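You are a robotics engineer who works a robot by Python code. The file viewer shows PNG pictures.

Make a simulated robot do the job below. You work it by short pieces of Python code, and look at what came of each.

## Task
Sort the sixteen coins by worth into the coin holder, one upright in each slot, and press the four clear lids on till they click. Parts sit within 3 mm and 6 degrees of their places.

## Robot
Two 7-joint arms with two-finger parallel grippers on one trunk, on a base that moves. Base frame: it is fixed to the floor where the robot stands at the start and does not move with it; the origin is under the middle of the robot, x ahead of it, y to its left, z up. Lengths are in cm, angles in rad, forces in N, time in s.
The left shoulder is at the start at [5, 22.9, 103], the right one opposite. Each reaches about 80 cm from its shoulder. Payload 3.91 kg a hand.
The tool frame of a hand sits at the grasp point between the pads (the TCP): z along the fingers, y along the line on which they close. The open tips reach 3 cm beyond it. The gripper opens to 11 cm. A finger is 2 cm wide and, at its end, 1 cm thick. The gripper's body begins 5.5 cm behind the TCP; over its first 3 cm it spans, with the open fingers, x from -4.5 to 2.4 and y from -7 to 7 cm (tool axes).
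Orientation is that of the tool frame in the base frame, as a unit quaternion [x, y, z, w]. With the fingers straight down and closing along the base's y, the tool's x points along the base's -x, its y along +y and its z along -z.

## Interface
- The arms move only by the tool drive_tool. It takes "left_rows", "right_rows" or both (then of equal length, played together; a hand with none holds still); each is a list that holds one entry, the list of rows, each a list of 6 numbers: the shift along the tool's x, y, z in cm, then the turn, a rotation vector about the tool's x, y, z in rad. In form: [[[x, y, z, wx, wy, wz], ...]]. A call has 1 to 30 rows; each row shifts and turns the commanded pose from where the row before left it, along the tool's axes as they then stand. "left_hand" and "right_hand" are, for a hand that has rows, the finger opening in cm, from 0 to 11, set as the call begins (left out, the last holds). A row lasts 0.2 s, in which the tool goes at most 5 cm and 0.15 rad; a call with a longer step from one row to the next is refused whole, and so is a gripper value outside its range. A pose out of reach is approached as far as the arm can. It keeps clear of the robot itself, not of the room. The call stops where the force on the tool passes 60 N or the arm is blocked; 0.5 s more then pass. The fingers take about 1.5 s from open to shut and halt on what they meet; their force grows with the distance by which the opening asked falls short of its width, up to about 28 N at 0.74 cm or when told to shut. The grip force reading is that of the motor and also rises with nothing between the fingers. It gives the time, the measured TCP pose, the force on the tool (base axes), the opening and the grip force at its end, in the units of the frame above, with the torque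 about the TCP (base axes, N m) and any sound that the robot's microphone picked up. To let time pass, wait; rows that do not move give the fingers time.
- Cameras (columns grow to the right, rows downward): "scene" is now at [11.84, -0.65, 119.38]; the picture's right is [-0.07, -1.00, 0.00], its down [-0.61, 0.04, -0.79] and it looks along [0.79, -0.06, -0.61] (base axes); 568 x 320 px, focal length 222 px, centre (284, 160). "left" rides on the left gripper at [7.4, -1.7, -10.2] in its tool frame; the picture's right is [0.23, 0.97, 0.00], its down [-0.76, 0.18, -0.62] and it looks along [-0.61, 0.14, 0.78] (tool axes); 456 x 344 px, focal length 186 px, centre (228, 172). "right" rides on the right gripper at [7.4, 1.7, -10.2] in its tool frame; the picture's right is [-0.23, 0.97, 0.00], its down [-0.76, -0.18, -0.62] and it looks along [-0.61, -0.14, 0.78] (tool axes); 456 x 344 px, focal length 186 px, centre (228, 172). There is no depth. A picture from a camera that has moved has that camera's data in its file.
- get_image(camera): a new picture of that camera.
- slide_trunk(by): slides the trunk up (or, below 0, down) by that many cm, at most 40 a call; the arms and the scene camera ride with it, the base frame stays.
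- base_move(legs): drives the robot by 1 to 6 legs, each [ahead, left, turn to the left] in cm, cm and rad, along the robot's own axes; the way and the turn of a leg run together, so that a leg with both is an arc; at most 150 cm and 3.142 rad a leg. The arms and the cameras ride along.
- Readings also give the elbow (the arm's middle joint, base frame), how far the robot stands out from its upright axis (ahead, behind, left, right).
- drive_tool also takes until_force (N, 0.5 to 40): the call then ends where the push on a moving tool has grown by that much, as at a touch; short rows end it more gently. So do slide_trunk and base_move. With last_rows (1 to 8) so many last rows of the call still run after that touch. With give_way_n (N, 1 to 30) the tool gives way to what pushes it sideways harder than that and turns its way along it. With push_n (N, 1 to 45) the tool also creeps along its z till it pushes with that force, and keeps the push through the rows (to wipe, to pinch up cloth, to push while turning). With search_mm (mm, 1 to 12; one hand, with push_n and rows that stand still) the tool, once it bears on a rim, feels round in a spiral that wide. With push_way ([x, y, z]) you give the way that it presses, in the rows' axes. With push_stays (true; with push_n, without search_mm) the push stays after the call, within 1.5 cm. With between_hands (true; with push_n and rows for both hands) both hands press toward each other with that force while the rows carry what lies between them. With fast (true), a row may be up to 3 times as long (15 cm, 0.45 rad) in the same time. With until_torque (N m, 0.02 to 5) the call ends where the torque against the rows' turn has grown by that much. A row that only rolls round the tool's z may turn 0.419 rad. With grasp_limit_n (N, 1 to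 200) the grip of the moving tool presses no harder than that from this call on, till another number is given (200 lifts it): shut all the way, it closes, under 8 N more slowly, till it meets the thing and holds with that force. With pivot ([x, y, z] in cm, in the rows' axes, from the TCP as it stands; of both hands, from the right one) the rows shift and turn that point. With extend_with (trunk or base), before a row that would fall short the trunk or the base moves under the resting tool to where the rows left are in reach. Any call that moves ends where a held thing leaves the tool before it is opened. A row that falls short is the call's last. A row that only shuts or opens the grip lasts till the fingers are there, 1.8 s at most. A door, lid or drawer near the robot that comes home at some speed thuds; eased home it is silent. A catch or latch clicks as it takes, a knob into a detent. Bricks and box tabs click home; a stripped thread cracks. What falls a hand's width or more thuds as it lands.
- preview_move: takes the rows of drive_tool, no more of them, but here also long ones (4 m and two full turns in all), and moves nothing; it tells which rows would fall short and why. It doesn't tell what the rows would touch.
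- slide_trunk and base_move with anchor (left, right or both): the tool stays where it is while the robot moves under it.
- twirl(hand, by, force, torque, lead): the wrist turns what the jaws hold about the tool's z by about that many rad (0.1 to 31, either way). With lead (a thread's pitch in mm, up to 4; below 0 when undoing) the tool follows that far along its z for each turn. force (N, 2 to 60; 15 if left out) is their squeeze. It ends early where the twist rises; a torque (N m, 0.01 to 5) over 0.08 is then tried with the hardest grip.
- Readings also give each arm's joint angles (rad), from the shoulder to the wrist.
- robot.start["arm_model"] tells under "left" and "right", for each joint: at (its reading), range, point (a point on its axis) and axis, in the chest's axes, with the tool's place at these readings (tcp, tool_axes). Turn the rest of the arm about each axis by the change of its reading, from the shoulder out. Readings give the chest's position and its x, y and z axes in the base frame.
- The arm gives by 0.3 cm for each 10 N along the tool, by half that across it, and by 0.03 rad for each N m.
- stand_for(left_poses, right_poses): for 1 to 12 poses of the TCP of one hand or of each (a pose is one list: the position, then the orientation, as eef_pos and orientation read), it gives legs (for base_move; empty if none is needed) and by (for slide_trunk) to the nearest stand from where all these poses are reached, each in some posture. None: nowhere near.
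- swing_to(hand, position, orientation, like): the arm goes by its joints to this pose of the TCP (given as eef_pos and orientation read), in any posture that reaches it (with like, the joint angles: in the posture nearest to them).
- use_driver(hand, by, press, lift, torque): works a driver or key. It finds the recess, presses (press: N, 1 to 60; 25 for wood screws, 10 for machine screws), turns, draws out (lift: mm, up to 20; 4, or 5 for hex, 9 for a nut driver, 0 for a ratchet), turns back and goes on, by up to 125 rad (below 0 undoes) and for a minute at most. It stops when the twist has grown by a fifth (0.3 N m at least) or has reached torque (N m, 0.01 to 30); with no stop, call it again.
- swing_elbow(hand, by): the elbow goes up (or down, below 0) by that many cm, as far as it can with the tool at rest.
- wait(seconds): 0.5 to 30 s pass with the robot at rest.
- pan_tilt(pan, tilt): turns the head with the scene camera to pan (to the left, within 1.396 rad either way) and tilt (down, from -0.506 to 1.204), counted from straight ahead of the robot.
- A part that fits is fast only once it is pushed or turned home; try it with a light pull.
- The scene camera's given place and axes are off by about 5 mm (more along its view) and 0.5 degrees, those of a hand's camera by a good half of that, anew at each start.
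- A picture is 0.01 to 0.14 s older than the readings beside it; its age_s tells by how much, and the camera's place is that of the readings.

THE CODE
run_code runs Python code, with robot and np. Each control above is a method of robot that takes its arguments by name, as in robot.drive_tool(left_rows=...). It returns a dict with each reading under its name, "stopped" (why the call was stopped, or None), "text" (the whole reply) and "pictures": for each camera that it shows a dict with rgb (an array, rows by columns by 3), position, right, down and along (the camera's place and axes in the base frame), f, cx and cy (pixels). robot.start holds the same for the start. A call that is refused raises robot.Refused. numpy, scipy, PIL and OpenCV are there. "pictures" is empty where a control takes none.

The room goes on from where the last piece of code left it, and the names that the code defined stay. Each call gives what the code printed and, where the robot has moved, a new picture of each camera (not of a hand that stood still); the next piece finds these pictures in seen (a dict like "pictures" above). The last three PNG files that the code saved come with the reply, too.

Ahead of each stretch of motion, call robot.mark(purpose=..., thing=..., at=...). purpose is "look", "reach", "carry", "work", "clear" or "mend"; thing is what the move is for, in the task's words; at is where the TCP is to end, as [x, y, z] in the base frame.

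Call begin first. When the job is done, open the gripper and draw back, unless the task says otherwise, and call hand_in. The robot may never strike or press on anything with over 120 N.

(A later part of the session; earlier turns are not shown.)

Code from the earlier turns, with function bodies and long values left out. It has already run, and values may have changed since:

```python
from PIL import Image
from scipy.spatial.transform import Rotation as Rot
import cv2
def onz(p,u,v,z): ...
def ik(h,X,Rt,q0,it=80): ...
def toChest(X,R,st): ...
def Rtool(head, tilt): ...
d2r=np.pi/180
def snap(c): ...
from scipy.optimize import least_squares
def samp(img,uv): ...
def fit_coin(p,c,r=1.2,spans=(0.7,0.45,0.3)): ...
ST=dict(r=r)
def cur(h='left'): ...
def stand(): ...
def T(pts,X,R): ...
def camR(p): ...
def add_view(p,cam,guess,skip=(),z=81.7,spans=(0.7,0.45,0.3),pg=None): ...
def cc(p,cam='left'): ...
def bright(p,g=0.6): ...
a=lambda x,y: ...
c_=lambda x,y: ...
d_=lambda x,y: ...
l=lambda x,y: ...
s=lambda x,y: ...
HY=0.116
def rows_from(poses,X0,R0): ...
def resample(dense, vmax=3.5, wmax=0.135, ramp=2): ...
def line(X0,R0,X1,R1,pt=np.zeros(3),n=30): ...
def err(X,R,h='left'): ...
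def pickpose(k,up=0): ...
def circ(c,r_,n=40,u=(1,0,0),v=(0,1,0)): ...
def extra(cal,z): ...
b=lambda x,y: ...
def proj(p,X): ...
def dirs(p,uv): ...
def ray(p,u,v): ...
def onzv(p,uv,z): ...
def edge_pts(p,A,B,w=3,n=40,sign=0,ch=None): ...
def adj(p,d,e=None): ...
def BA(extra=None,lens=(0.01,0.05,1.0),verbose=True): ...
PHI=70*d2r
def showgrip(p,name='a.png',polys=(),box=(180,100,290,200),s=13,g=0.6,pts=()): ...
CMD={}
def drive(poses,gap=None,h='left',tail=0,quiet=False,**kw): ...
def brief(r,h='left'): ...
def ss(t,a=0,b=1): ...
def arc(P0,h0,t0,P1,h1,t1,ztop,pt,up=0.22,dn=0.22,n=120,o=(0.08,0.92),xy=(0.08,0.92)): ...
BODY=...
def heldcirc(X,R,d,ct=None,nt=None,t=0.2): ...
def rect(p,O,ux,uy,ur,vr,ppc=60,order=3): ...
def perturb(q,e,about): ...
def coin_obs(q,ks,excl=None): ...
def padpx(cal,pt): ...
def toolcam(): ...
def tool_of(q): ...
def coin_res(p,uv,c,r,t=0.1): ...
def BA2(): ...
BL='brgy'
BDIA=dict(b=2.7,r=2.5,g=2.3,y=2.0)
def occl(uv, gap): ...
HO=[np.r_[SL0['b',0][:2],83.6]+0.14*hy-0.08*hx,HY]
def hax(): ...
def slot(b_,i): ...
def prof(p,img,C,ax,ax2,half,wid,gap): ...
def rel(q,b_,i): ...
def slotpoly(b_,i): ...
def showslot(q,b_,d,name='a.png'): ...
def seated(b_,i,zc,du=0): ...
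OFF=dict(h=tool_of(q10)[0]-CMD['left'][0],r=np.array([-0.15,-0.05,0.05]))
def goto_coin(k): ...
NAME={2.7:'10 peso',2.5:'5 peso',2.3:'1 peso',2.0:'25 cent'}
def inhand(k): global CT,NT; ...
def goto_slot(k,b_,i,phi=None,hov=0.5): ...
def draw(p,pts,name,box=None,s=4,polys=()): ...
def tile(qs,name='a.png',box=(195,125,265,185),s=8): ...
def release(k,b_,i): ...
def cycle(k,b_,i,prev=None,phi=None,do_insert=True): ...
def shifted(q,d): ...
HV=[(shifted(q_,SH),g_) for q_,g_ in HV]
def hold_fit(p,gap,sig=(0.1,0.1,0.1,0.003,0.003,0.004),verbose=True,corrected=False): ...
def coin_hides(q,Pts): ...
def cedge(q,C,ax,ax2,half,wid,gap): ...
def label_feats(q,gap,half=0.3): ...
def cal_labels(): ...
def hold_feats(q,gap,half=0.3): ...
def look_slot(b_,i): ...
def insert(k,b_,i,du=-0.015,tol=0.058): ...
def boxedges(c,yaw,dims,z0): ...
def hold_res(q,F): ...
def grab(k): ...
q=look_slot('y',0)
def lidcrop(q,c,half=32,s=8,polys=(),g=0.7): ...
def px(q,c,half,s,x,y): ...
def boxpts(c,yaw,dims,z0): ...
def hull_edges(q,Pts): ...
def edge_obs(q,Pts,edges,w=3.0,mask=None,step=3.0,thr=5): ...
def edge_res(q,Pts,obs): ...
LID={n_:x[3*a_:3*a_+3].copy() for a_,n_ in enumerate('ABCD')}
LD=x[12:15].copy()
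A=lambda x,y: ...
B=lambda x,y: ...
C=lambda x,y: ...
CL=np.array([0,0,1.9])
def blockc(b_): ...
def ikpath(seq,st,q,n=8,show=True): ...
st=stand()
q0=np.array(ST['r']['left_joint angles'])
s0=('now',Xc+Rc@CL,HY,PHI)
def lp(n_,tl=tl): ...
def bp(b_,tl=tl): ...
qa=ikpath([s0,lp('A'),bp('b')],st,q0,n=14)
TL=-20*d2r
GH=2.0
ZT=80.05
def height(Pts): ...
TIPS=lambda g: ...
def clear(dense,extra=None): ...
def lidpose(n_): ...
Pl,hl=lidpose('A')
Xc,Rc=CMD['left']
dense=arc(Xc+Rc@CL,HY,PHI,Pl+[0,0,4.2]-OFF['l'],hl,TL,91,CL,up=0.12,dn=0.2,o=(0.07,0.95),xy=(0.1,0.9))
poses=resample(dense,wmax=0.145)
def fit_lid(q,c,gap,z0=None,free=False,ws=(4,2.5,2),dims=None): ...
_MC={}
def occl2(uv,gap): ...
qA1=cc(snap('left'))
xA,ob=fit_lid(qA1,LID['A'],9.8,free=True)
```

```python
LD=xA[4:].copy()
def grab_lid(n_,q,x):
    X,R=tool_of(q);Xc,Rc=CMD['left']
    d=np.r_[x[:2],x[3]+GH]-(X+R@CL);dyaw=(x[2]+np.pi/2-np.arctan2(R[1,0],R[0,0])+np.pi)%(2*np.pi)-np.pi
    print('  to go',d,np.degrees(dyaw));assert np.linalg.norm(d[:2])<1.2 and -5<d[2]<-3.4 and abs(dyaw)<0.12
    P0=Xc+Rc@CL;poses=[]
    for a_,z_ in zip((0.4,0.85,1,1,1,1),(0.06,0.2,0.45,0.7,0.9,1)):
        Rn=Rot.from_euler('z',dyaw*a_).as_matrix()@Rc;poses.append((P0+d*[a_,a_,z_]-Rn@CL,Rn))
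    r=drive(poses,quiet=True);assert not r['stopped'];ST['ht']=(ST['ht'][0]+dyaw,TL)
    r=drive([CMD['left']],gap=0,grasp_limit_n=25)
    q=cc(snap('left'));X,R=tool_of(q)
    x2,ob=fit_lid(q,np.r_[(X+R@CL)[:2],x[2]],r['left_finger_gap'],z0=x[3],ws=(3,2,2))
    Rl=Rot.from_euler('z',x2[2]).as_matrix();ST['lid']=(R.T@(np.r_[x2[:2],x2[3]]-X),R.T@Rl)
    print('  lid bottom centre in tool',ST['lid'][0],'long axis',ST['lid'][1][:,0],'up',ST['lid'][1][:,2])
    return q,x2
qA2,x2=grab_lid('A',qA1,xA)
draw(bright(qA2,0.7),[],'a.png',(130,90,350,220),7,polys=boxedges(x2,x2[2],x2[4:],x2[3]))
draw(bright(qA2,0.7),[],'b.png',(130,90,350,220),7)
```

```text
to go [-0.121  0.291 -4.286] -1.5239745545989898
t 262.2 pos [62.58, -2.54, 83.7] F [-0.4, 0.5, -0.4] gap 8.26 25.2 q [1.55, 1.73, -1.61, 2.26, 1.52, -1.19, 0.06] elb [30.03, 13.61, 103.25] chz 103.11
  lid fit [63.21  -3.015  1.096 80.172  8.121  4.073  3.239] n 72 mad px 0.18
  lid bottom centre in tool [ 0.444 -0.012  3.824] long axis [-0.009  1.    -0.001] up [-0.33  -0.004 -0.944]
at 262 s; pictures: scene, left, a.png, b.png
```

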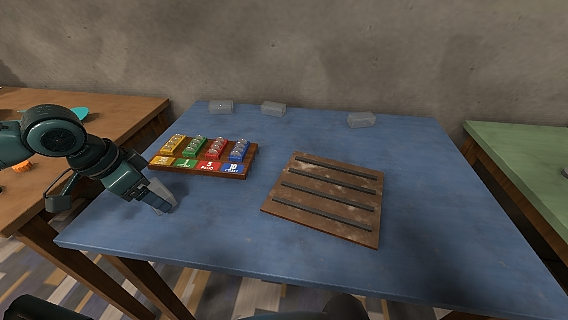

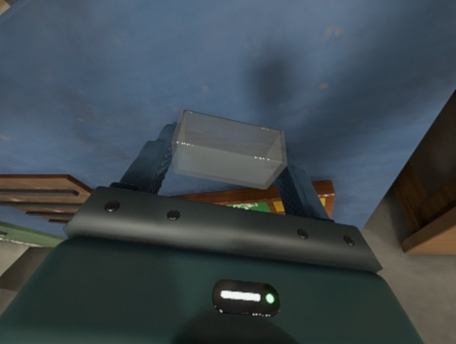

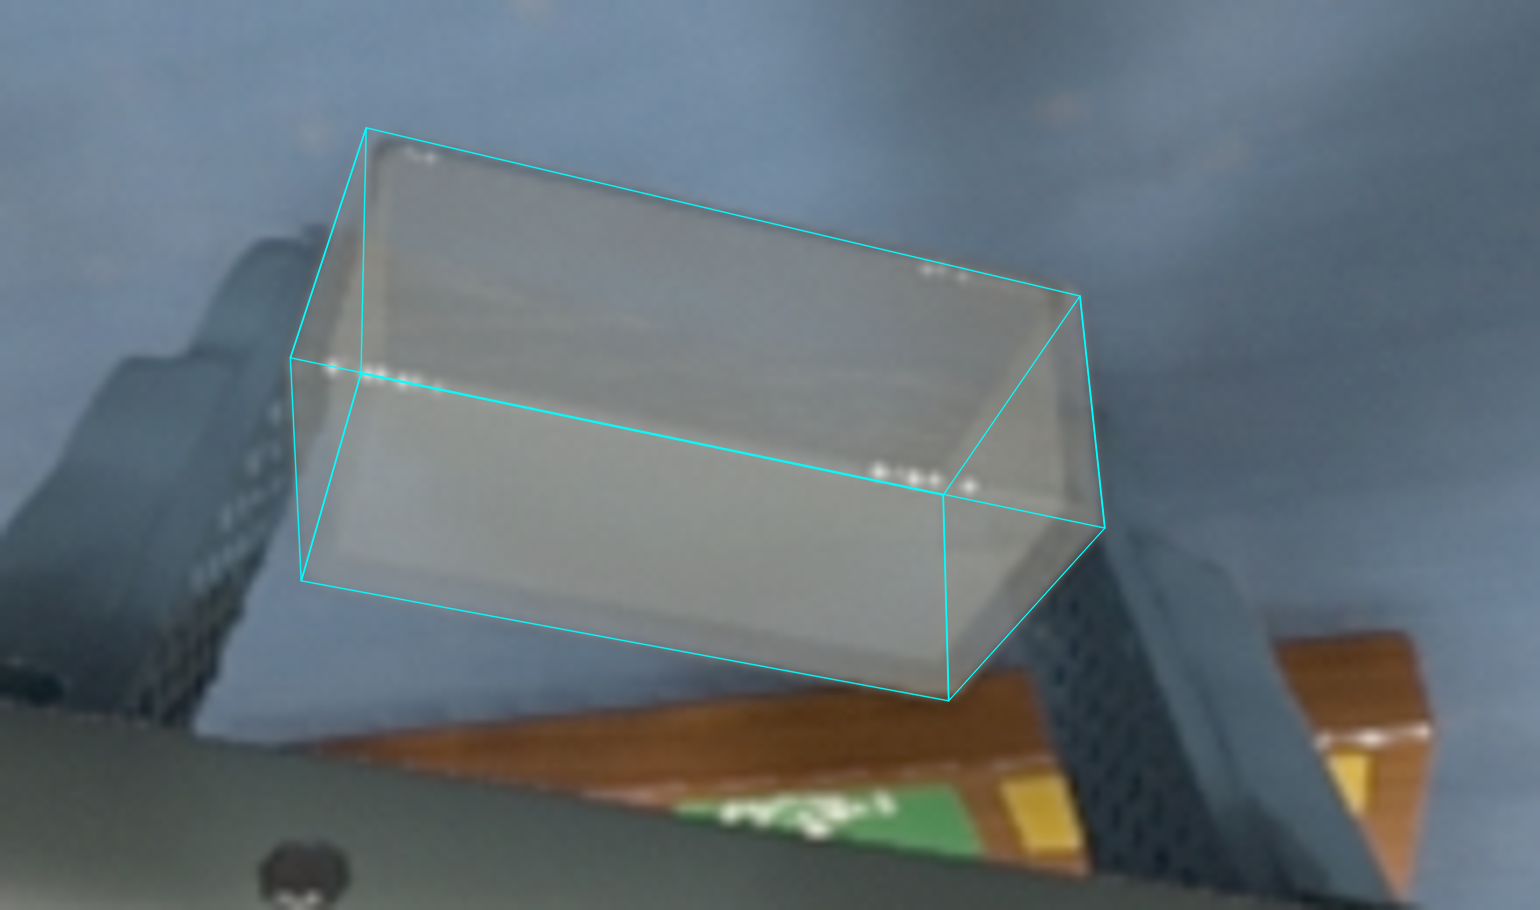

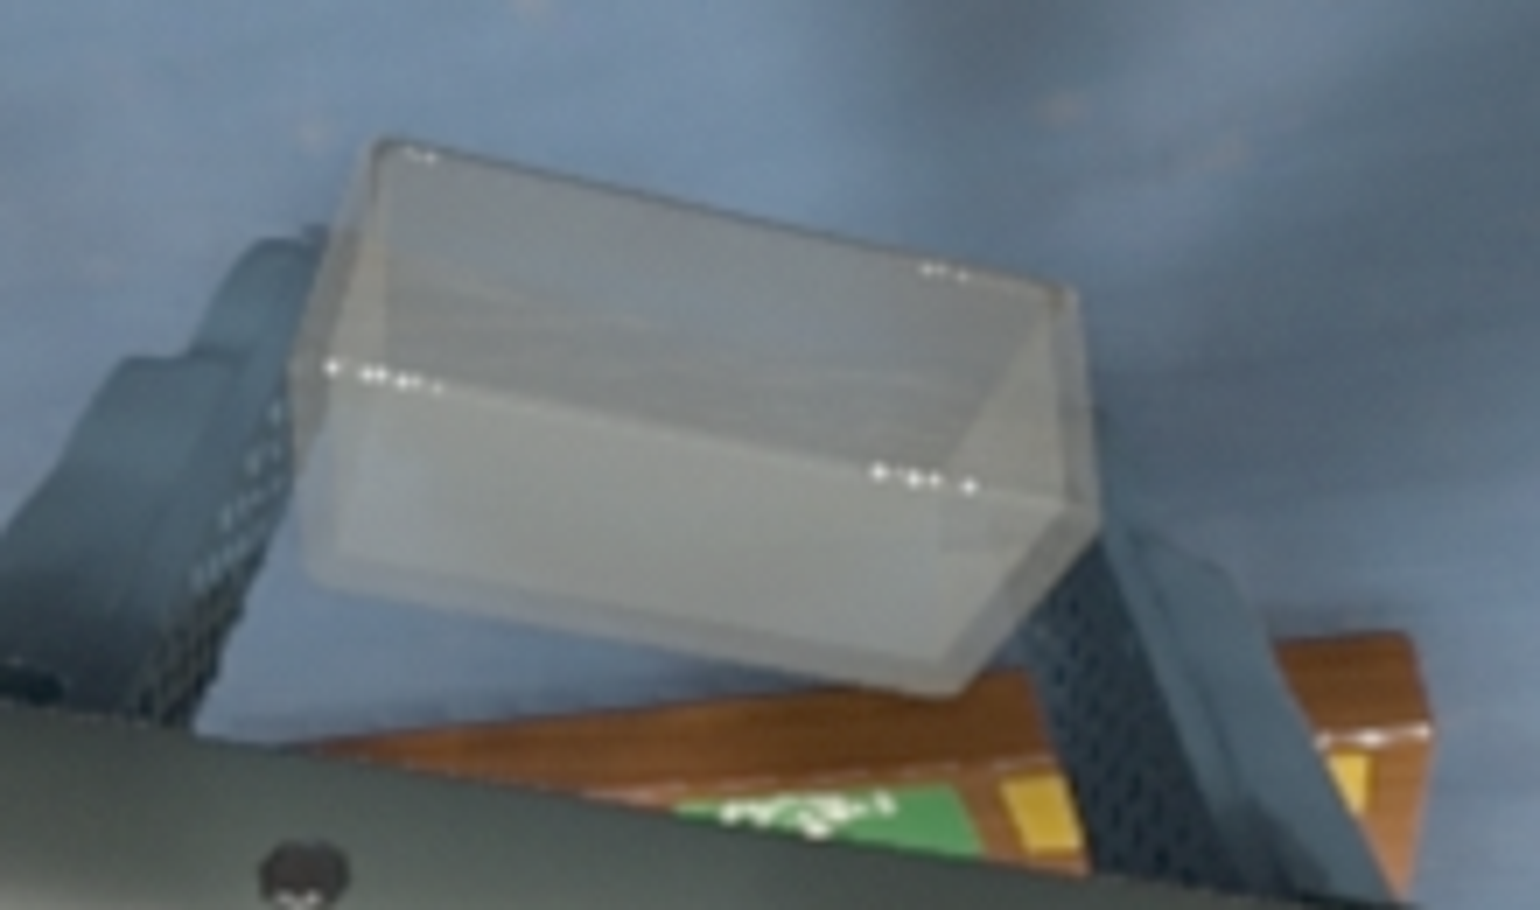

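```python
X,R=tool_of(qA2);g_=8.26/2
draw(bright(qA2,0.7),[],'a.png',(140,100,330,220),8,polys=[T([[-1,y,3],[1,y,3],[1,y,0],[-1,y,0]],X,R) for y in(-g_,g_)])
print(robot.wait.__doc__)
ux,uy=hax()
ims=[rect(HV[j][0],HO[0],ux,uy,(-1.8,7.2),(v0-2.5,v0+2.5),100)[0] for j,v0 in((0,12.4),(3,18.6),(4,0))]
Image.fromarray((255*(np.hstack(ims)/255)**0.75).astype(np.uint8)).save('b.png')
```

```text
None
at 262 s; pictures: a.png, b.png
```

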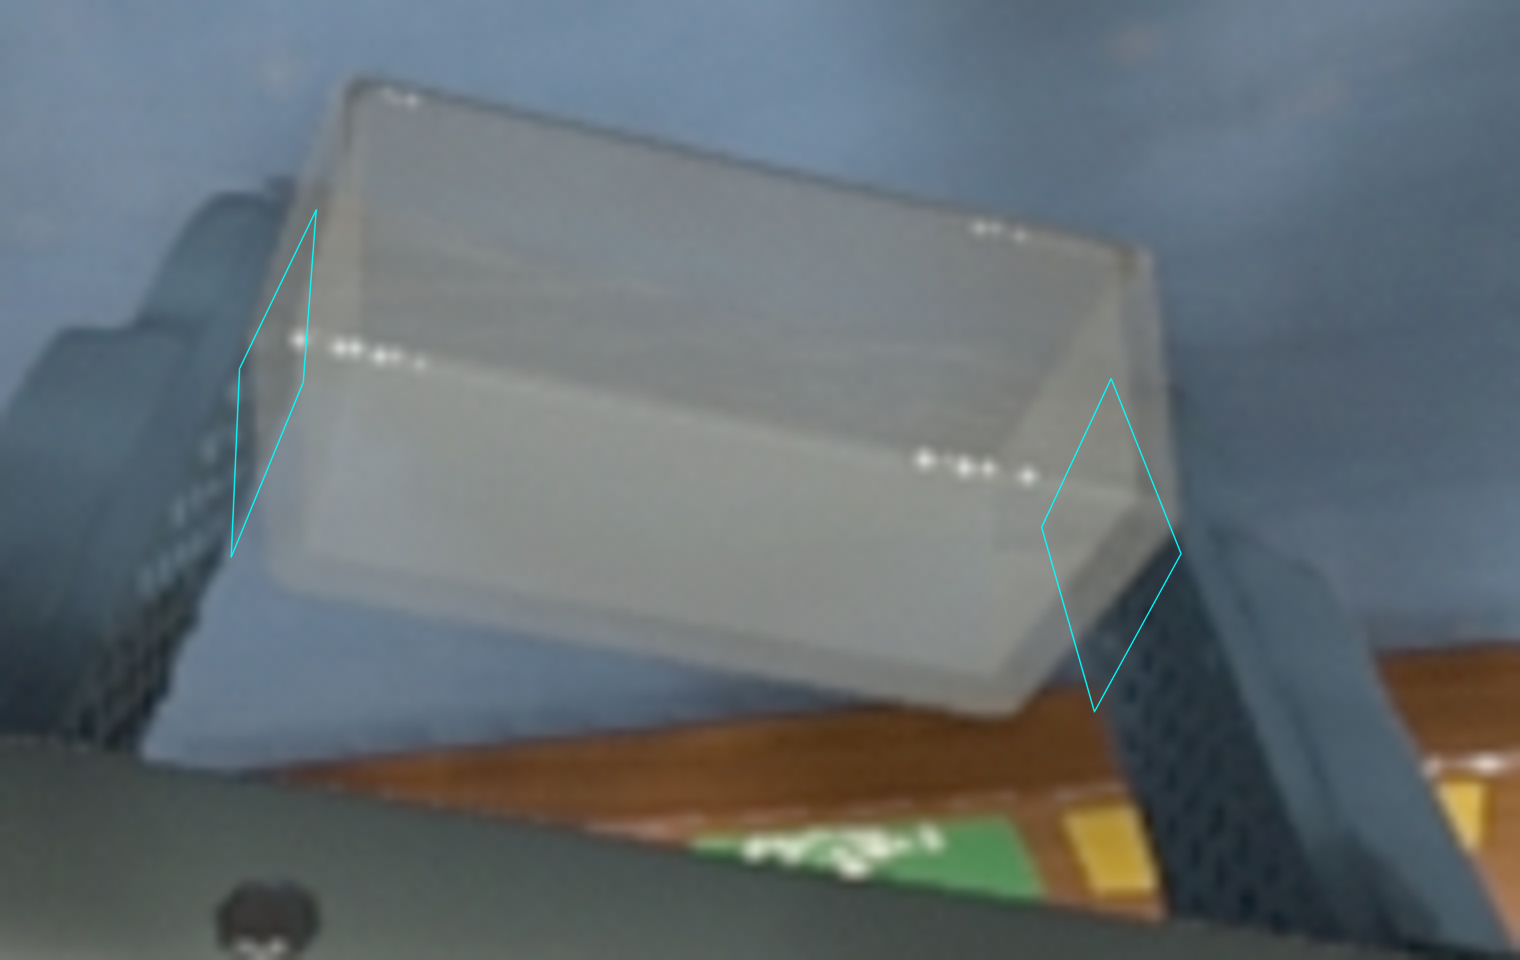

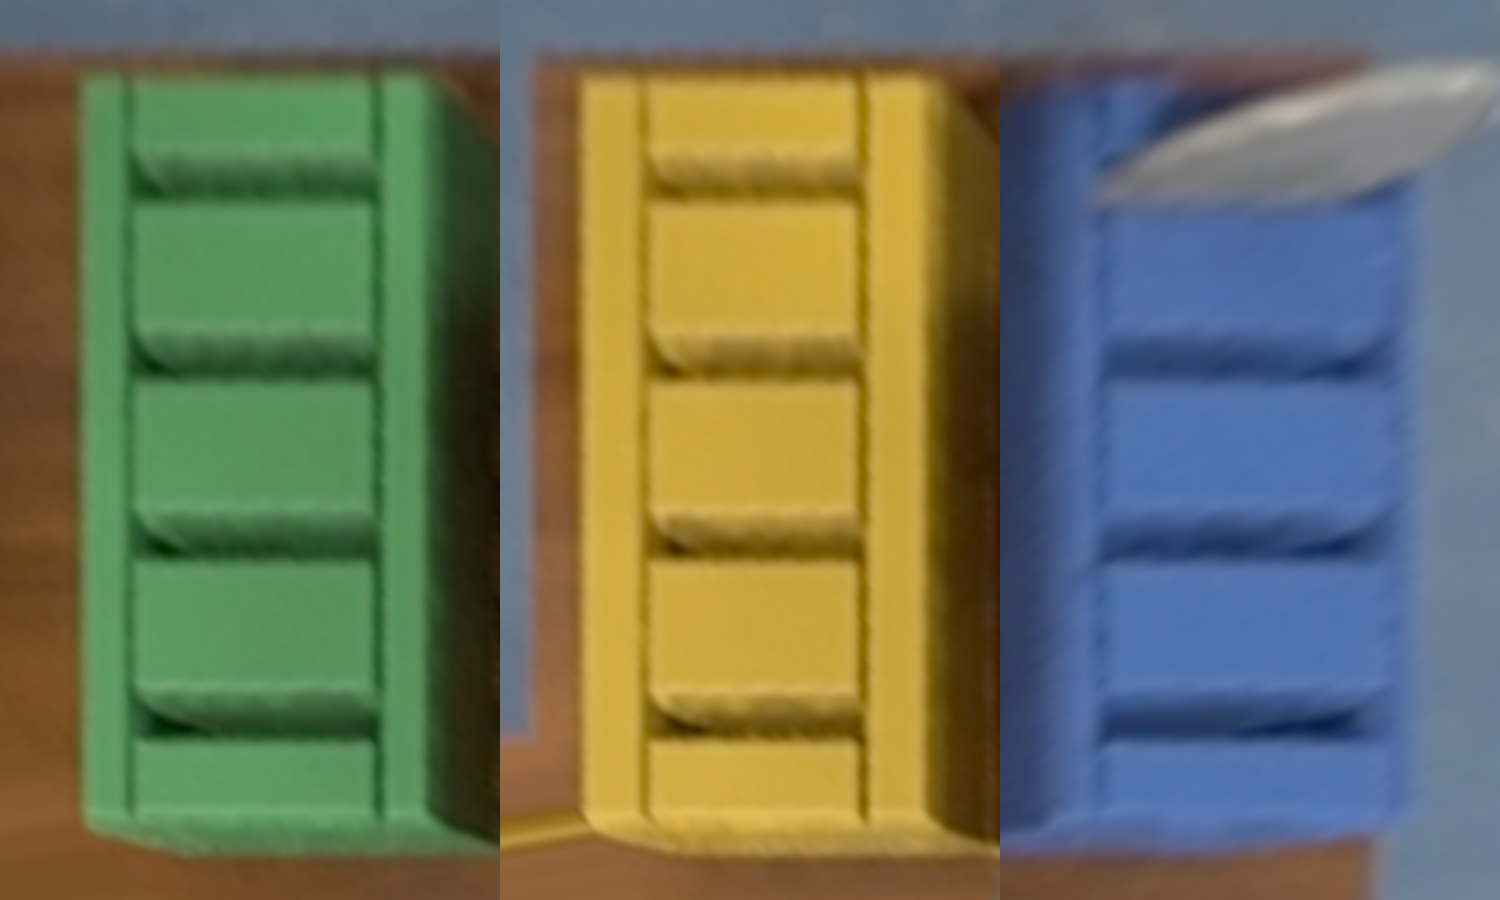

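```python
def lidrim(): pl,Rl=ST['lid'];return np.array([pl+Rl@[a*4.15,b*2.1,0] for a in(-1,0,1) for b in(-1,1)])
def goto_block(b_,hov=0.7,ztop=87.3):
    pl,Rl=ST['lid'];Xc,Rc=CMD['left'];h0,t0=ST['ht'];ux,uy=hax()
    R1=Rtool(HO[1]+np.pi/2,TL);la=R1@Rl[:,0];h1=HO[1]+np.pi/2-((np.arctan2(la[1],la[0])-HO[1]+np.pi/2)%np.pi-np.pi/2)
    P1=slot(b_,0)+ux*2.7+[0,0,hov]-OFF['b']
    dense=arc(Xc+Rc@pl,h0,t0,P1,h1,TL,ztop,pl,up=0.17,dn=0.14,o=(0.12,0.84),xy=(0.12,0.84))
    poses=resample(dense,vmax=3.2);c=clear(dense);c2=clear(dense[12:-22],lidrim());print('  clear',c,c2,len(poses))
    assert c[0]>1 and c2[0]>0.8
    pv=robot.preview_move(left_rows=[rows_from(poses,*CMD['left'])])['text'];assert pv.startswith('every row'),pv
    robot.mark(purpose="carry",thing="clear lid onto the %s block"%NAME[BDIA[b_]],at=(poses[-1][0]-[0,0,hov+1.4]).tolist())
    r=drive(poses,tail=1);ST['ht']=(h1,TL);assert not r['stopped']
OFF['b']=np.array([-0.12,-0.1,0.05]);LIDA=LID.pop('A')
goto_block('b')
pB1=snap('left');q=cc(pB1);X,R=tool_of(q)
def lidedges(X,R):
    pl,Rl=ST['lid'];return [T(np.array(e)@Rl.T+pl,X,R) for e in boxedges(np.zeros(2),0,LD,0)]
def blockedges(b_): return boxedges(blockc(b_),HO[1],(7.58,3.52,1.42),blockc(b_)[2])
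draw(bright(q,0.7),[],'a.png',(60,0,400,230),5,polys=lidedges(X,R)+[e for b_ in BL for e in blockedges(b_)[1:2]])
draw(bright(q,0.7),[],'b.png',(60,0,400,230),5)
```

```text
clear (8.07, 0, 120) (1.33, 85, 86) 12
t 264.1 pos [71.2, -7.76, 91.39] F [0.0, -0.1, 0.4] gap 3.54 0.0 q [1.7, 1.34, -1.53, 1.94, 1.79, -1.4, -0.32] elb [42.09, 12.47, 104.72] chz 103.32
   ['stopped in row 8 (left hand): the held thing left the tool; the commanded pose is now the measured one']
Traceback (most recent call last):
  File "code72", line 14, in <module>
    goto_block('b')
    ~~~~~~~~~~^^^^^
  File "code72", line 12, in goto_block
    r=drive(poses,tail=1);ST['ht']=(h1,TL);assert not r['stopped']
                                                  ^^^^^^^^^^^^^^^^
AssertionError
at 264 s; pictures: scene, left
```

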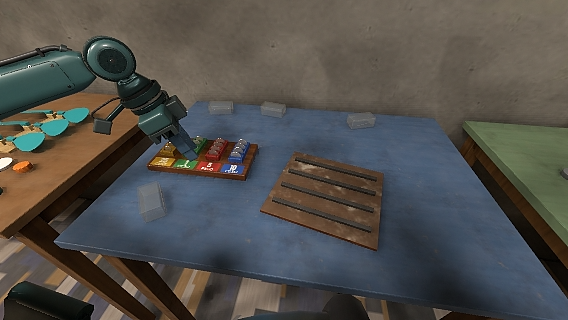

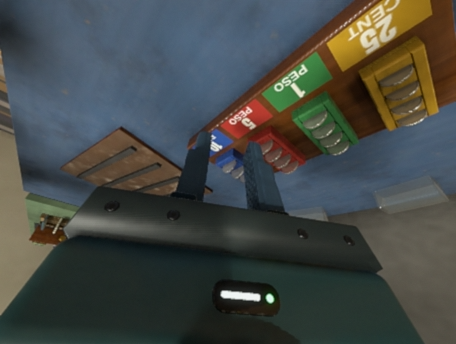

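```python
print(ST['r']['text'])
Sc=cc(snap('scene'),'scene')
a1=draw(bright(Sc,0.7),[],None,(120,165,190,235),12,polys=boxedges(x2,x2[2],LD,80.1));a2=draw(bright(Sc,0.7),[],None,(120,165,190,235),12)
Image.fromarray(np.hstack([a1,a2])).save('a.png')
```

```text
t: 264.1
left_eef_pos: [71.2, -7.76, 91.39]
left_orientation: [0.437, 0.883, -0.084, 0.149]
left_force: [0.0, -0.1, 0.4]
left_moment: [-0.02, 0.0, 0.03]
left_finger_gap: 3.54
left_grasp_force: 0.0
left_joint angles: [1.705, 1.339, -1.532, 1.939, 1.787, -1.398, -0.319]
left_elbow: [42.09, 12.47, 104.72]
right_eef_pos: [59.23, -67.98, 109.52]
right_orientation: [-0.003, 1.0, 0.001, 0.001]
right_force: [-0.3, 0.5, -0.5]
right_moment: [0.0, 0.0, -0.03]
right_finger_gap: 11.0
right_grasp_force: 0.0
right_joint angles: [-0.079, 2.21, 0.668, 2.0, -0.754, 1.716, -2.396]
right_elbow: [36.67, -87.23, 122.62]
left joints allow a turn about the tool's z of: [2.618, -3.316]
trunk travel left (down, up): [-25.5, 24.8]
robot x, y, heading: [28.66, -39.9, 0.011]
stands out: [47.8, 29.5, 58.8, 54.4]
chest position: [28.34, -40.14, 103.32]
chest axes: [[1.0, 0.0076, 0.0005], [-0.0076, 1.0, -0.0004], [-0.0005, 0.0004, 1.0]]
head pan, tilt: [0.251, 0.698]
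stopped in row 8 (left hand): the held thing left the tool; the commanded pose is now the measured one
at 265 s; pictures: a.png
```

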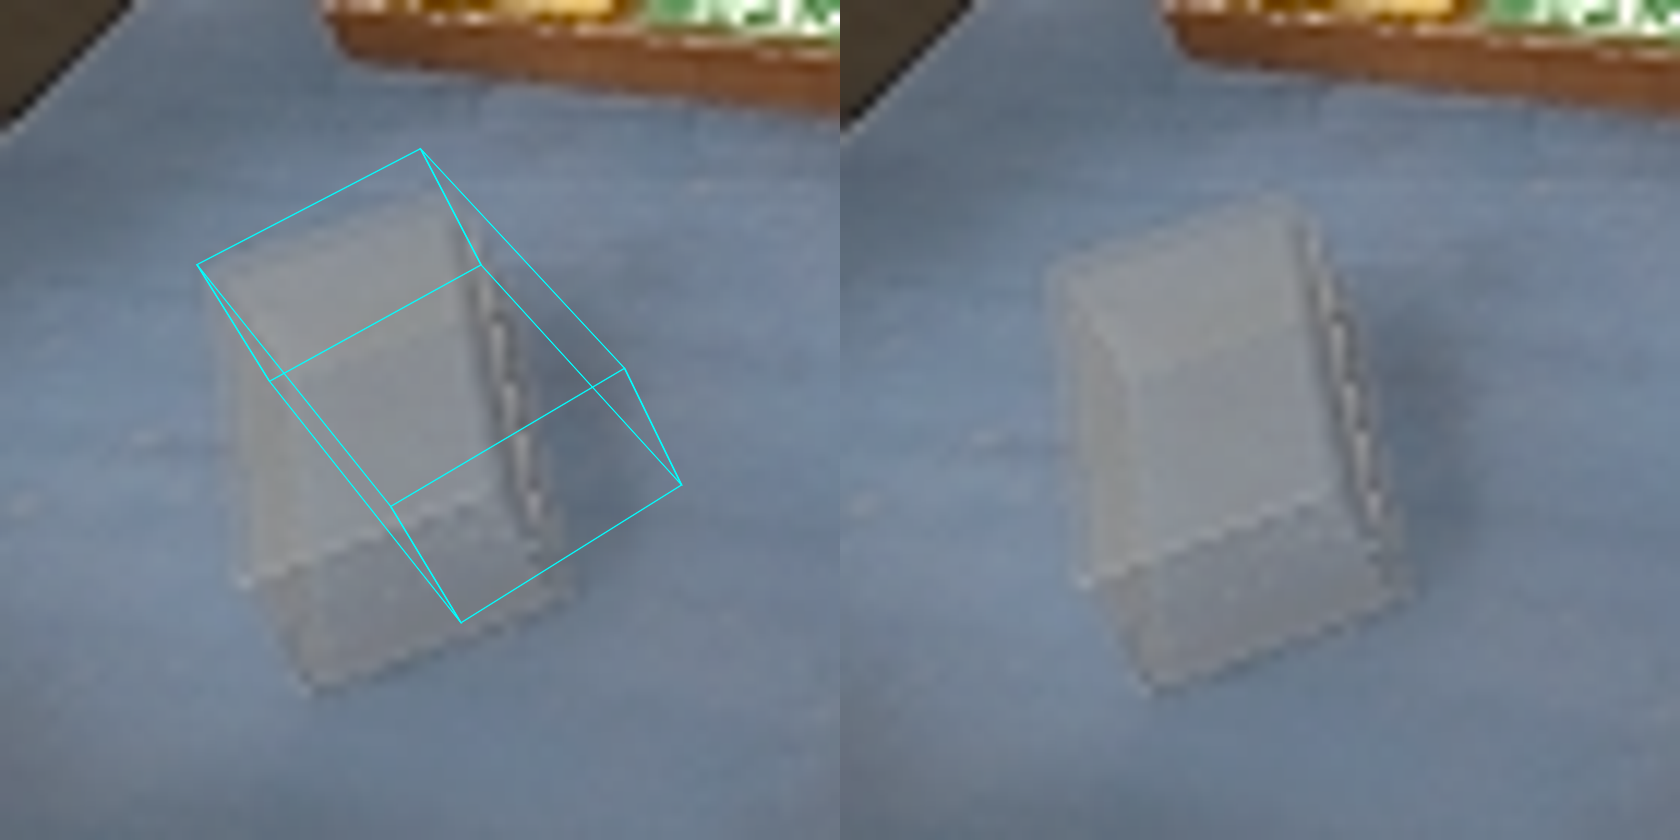

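```python
s=lambda x,y:(Sc,120+x/12,165+y/12)
A=onz(*s(315,695),80.1);B=onz(*s(578,598),80.1);t=(B-A)/np.linalg.norm(B-A);la=np.array([-t[1],t[0],0]);c0=(A+B)/2+la*4.06
x=np.r_[c0[:2],np.arctan2(la[1],la[0])];print(np.linalg.norm(A-B),x)
for w in(2.5,2):
    Pts=boxpts(x[:2],x[2],LD,80.1);ob=edge_obs(Sc,Pts,hull_edges(Sc,Pts),w,step=1.5)
    x=least_squares(lambda x:edge_res(Sc,boxpts(x[:2],x[2],LD,80.1),ob),x,loss='cauchy',f_scale=0.4).x
print(x);LID['A']=x;ZT=80.13
Xm,Rm=cur();h0=np.arctan2(Rm[1,0],Rm[0,0])
GH=2.6
Pl,hl=lidpose('A');Xc,Rc=CMD['left']
dense=line(Xc,Rc,Pl+[0,0,3.7]-Rtool(hl,TL)@CL,Rtool(hl,TL),CL)
dense=[(X+[0,0,1.0*np.sin(np.pi*t)],R) for (X,R),t in zip(dense,np.linspace(0,1,len(dense)))]
print(clear(dense,TIPS(9.8)))
robot.mark(purpose="mend",thing="near clear lid that slipped out",at=(dense[-1][0]-[0,0,3.7]).tolist())
r=drive(resample(dense,vmax=2.2),gap=9.8,tail=1);ST['ht']=(hl,TL)
qA1=cc(snap('left'));xA,ob=fit_lid(qA1,LID['A'],9.8,free=True)
draw(bright(qA1,0.7),[],'a.png',(130,60,350,210),7,polys=boxedges(xA,xA[2],xA[4:],xA[3]))
draw(bright(qA1,0.7),[],'b.png',(130,60,350,210),7)
print(tool_of(qA1)[0]-CMD['left'][0])
```

```text
4.192540074151454 [62.03  -3.019  0.759]
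[61.832 -2.778  0.826]
(2.62, 0, 30)
t 266.8 pos [61.42, -2.28, 88.18] F [-0.3, -0.5, 0.2] gap 9.82 0.1 q [1.63, 1.77, -1.54, 2.23, 1.72, -1.31, -0.3] elb [28.77, 13.58, 103.17] chz 103.71
  lid fit [61.853 -2.795  0.776 80.128  8.083  4.041  3.358] n 81 mad px 0.12
[-0.09  -0.056 -0.051]
at 267 s; pictures: scene, left, a.png, b.png
```

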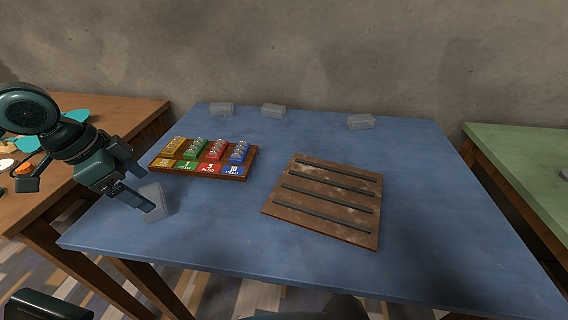

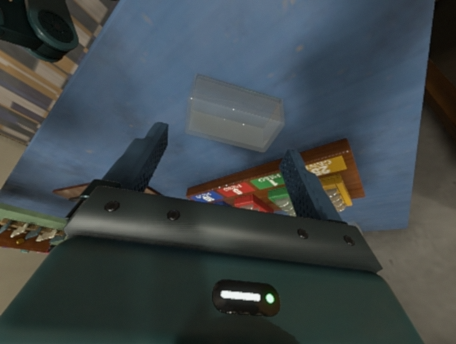

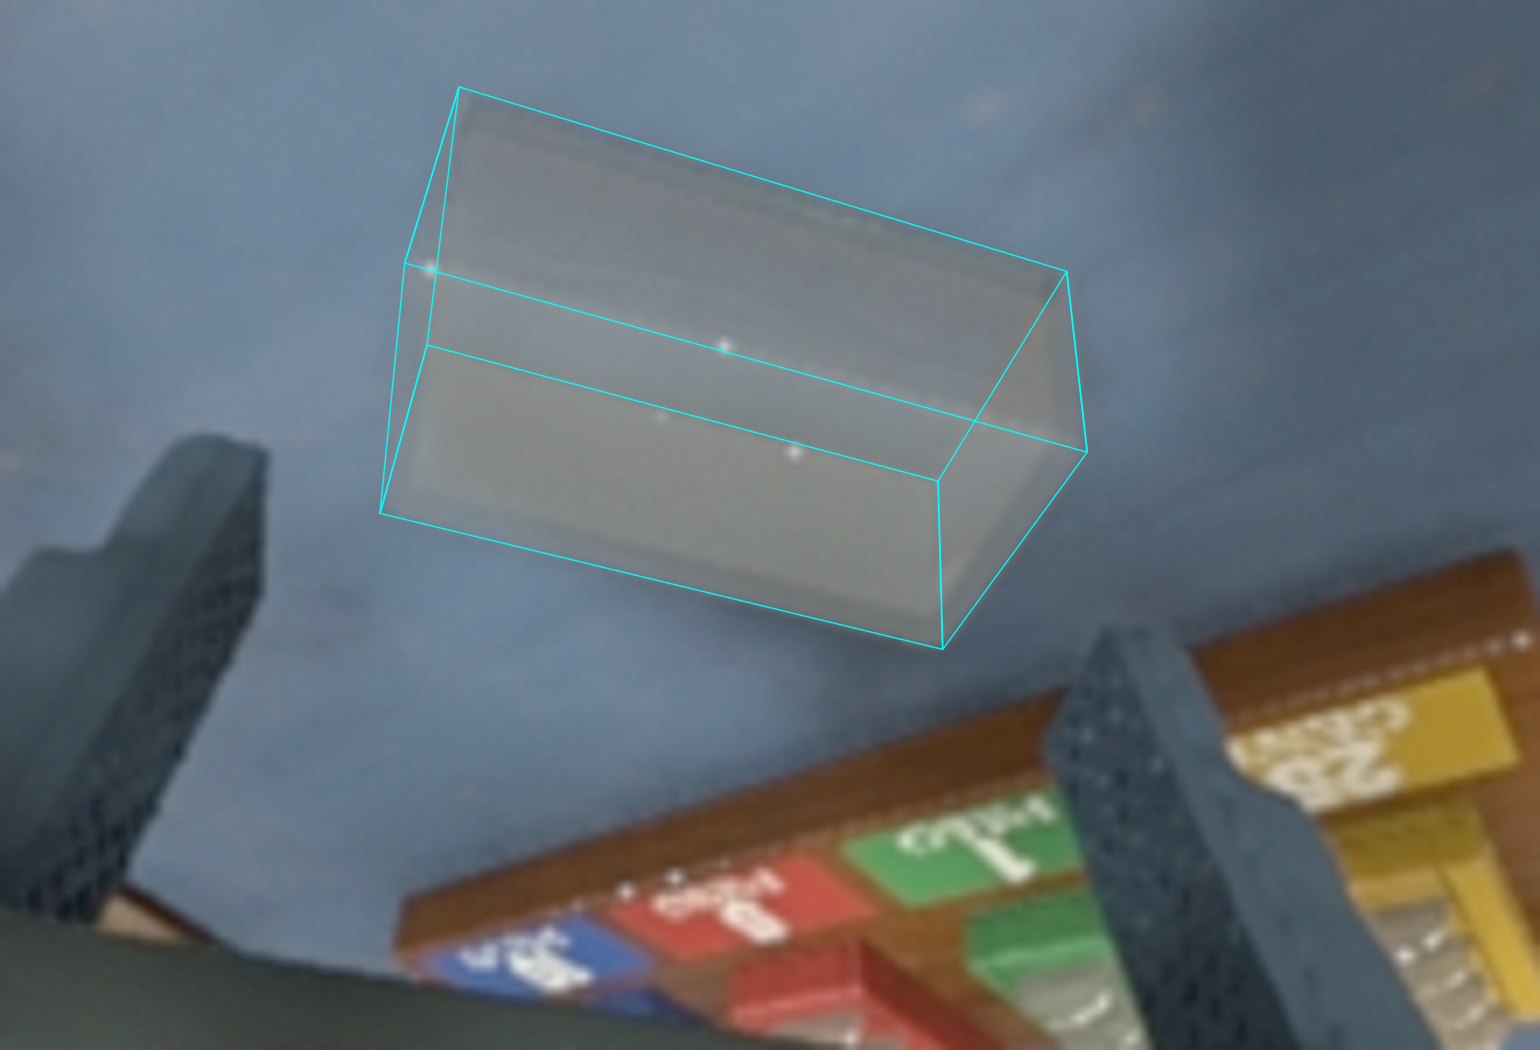

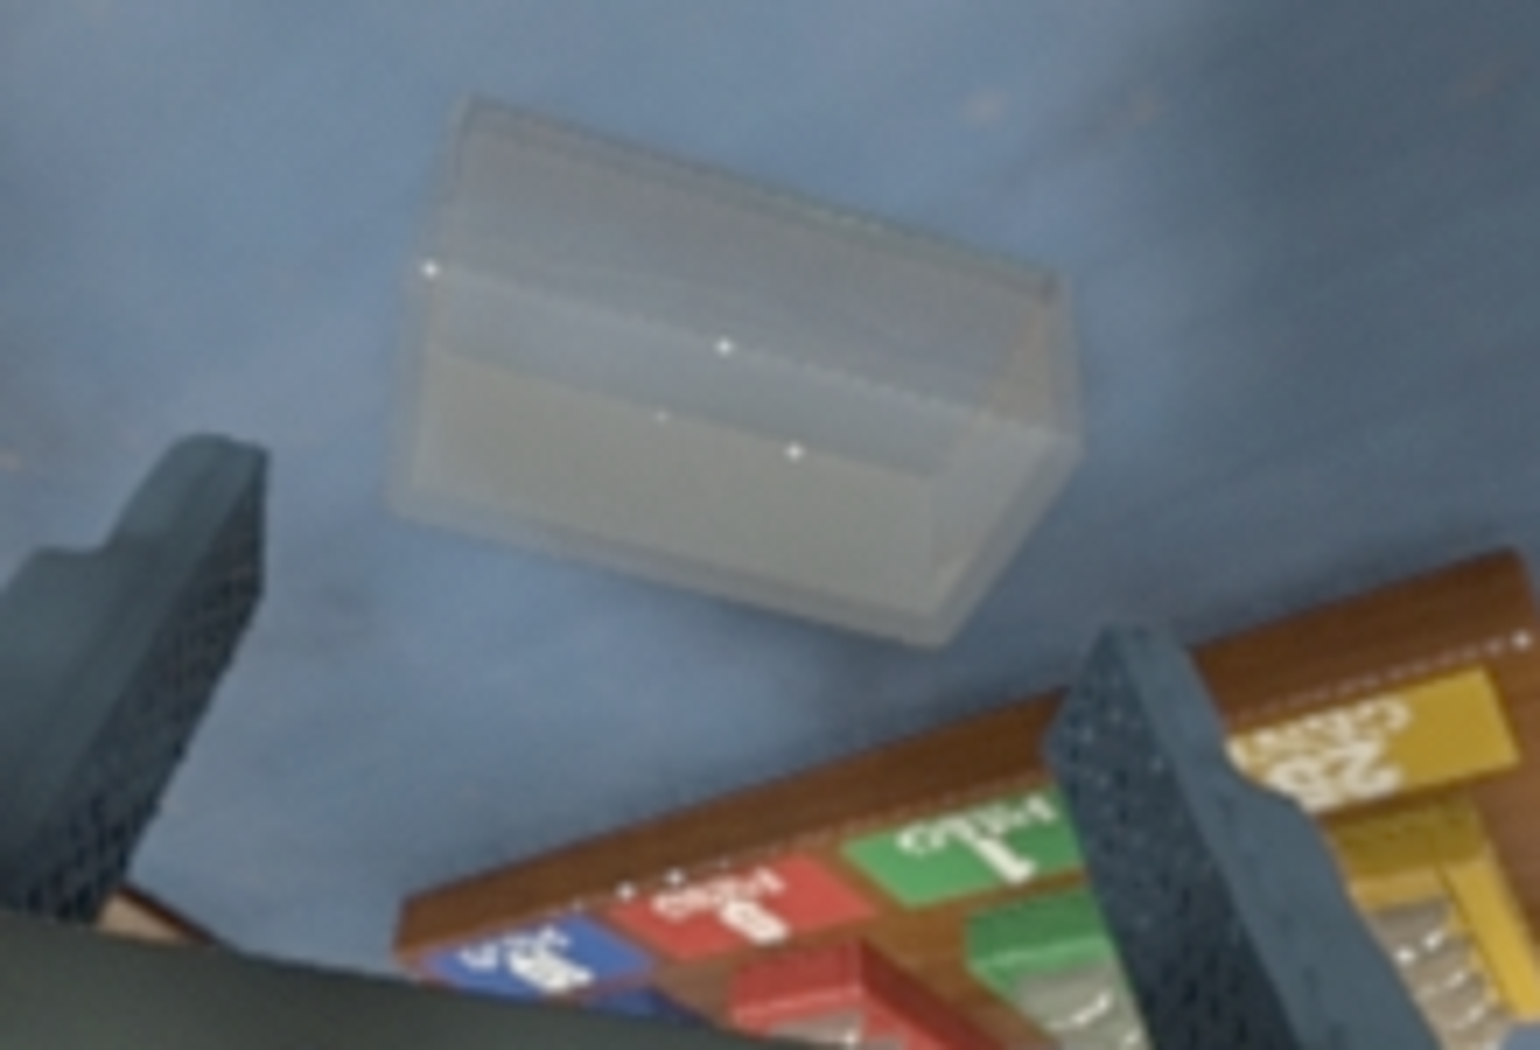

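```python
LD=np.array([8.1,4.055,3.3])
def grab_lid(n_,q,x,force=9):
    X,R=tool_of(q);Xc,Rc=CMD['left']
    d=np.r_[x[:2],x[3]+GH]-(X+R@CL);dyaw=(x[2]+np.pi/2-np.arctan2(R[1,0],R[0,0])+np.pi)%(2*np.pi)-np.pi
    print('  to go',d,np.degrees(dyaw));assert np.linalg.norm(d[:2])<1.2 and -5<d[2]<-3.0 and abs(dyaw)<0.12
    P0=Xc+Rc@CL;poses=[]
    for a_,z_ in zip((0.4,0.85,1,1,1,1),(0.06,0.2,0.45,0.7,0.9,1)):
        Rn=Rot.from_euler('z',dyaw*a_).as_matrix()@Rc;poses.append((P0+d*[a_,a_,z_]-Rn@CL,Rn))
    r=drive(poses,quiet=True);assert not r['stopped'];ST['ht']=(ST['ht'][0]+dyaw,TL)
    r=drive([CMD['left']],gap=0,grasp_limit_n=force)
    return measure_lid(x)
def measure_lid(x):
    q=cc(snap('left'));X,R=tool_of(q)
    x2,ob=fit_lid(q,np.r_[(X+R@CL)[:2],x[2]],ST['r']['left_finger_gap'],z0=x[3],ws=(3,2,2))
    Rl=Rot.from_euler('z',x2[2]).as_matrix();ST['lid']=(R.T@(np.r_[x2[:2],x2[3]]-X),R.T@Rl)
    print('  lid bottom centre in tool',ST['lid'][0],'long axis',ST['lid'][1][:,0],'up',ST['lid'][1][:,2])
    return q,x2
qA3,x3=grab_lid('A',qA1,xA)
r=robot.wait(seconds=0.5);ST['r']=r;brief(r);print(r['left_moment'])
qA4,x4=measure_lid(x3)
X,R=tool_of(qA4);g_=r['left_finger_gap']/2
draw(bright(qA4,0.7),[],'a.png',(140,85,330,210),8,polys=[T([[-1,y,3],[1,y,3],[1,y,0],[-1,y,0]],X,R) for y in(-g_,g_)]+boxedges(x4,x4[2],x4[4:],x4[3]))
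draw(bright(qA4,0.7),[],'b.png',(140,85,330,210),8)
```

```text
to go [ 0.113  0.036 -3.65 ] -2.879817857334252
t 270.0 pos [61.38, -2.27, 84.32] F [0.3, 0.4, -0.8] gap 8.27 8.1 q [1.56, 1.76, -1.61, 2.22, 1.66, -1.2, -0.37] elb [29.4, 13.62, 103.71] chz 103.7
  lid fit [61.763 -2.622  0.777 79.999  8.1    4.055  3.3  ] n 77 mad px 0.06
  lid bottom centre in tool [ 0.936 -0.038  4.347] long axis [0.001 1.    0.   ] up [-0.338  0.001 -0.941]
t 270.5 pos [61.38, -2.28, 84.32] F [0.7, -0.5, 0.4] gap 8.27 8.3 q [1.56, 1.76, -1.61, 2.22, 1.66, -1.2, -0.37] elb [29.4, 13.62, 103.71] chz 103.7
[-0.01, 0.01, 0.03]
  lid fit [61.758 -2.625  0.777 79.999  8.1    4.055  3.3  ] n 76 mad px 0.06
  lid bottom centre in tool [ 0.937 -0.042  4.345] long axis [0.001 1.    0.   ] up [-0.338  0.001 -0.941]
at 271 s; pictures: scene, left, a.png, b.png
```

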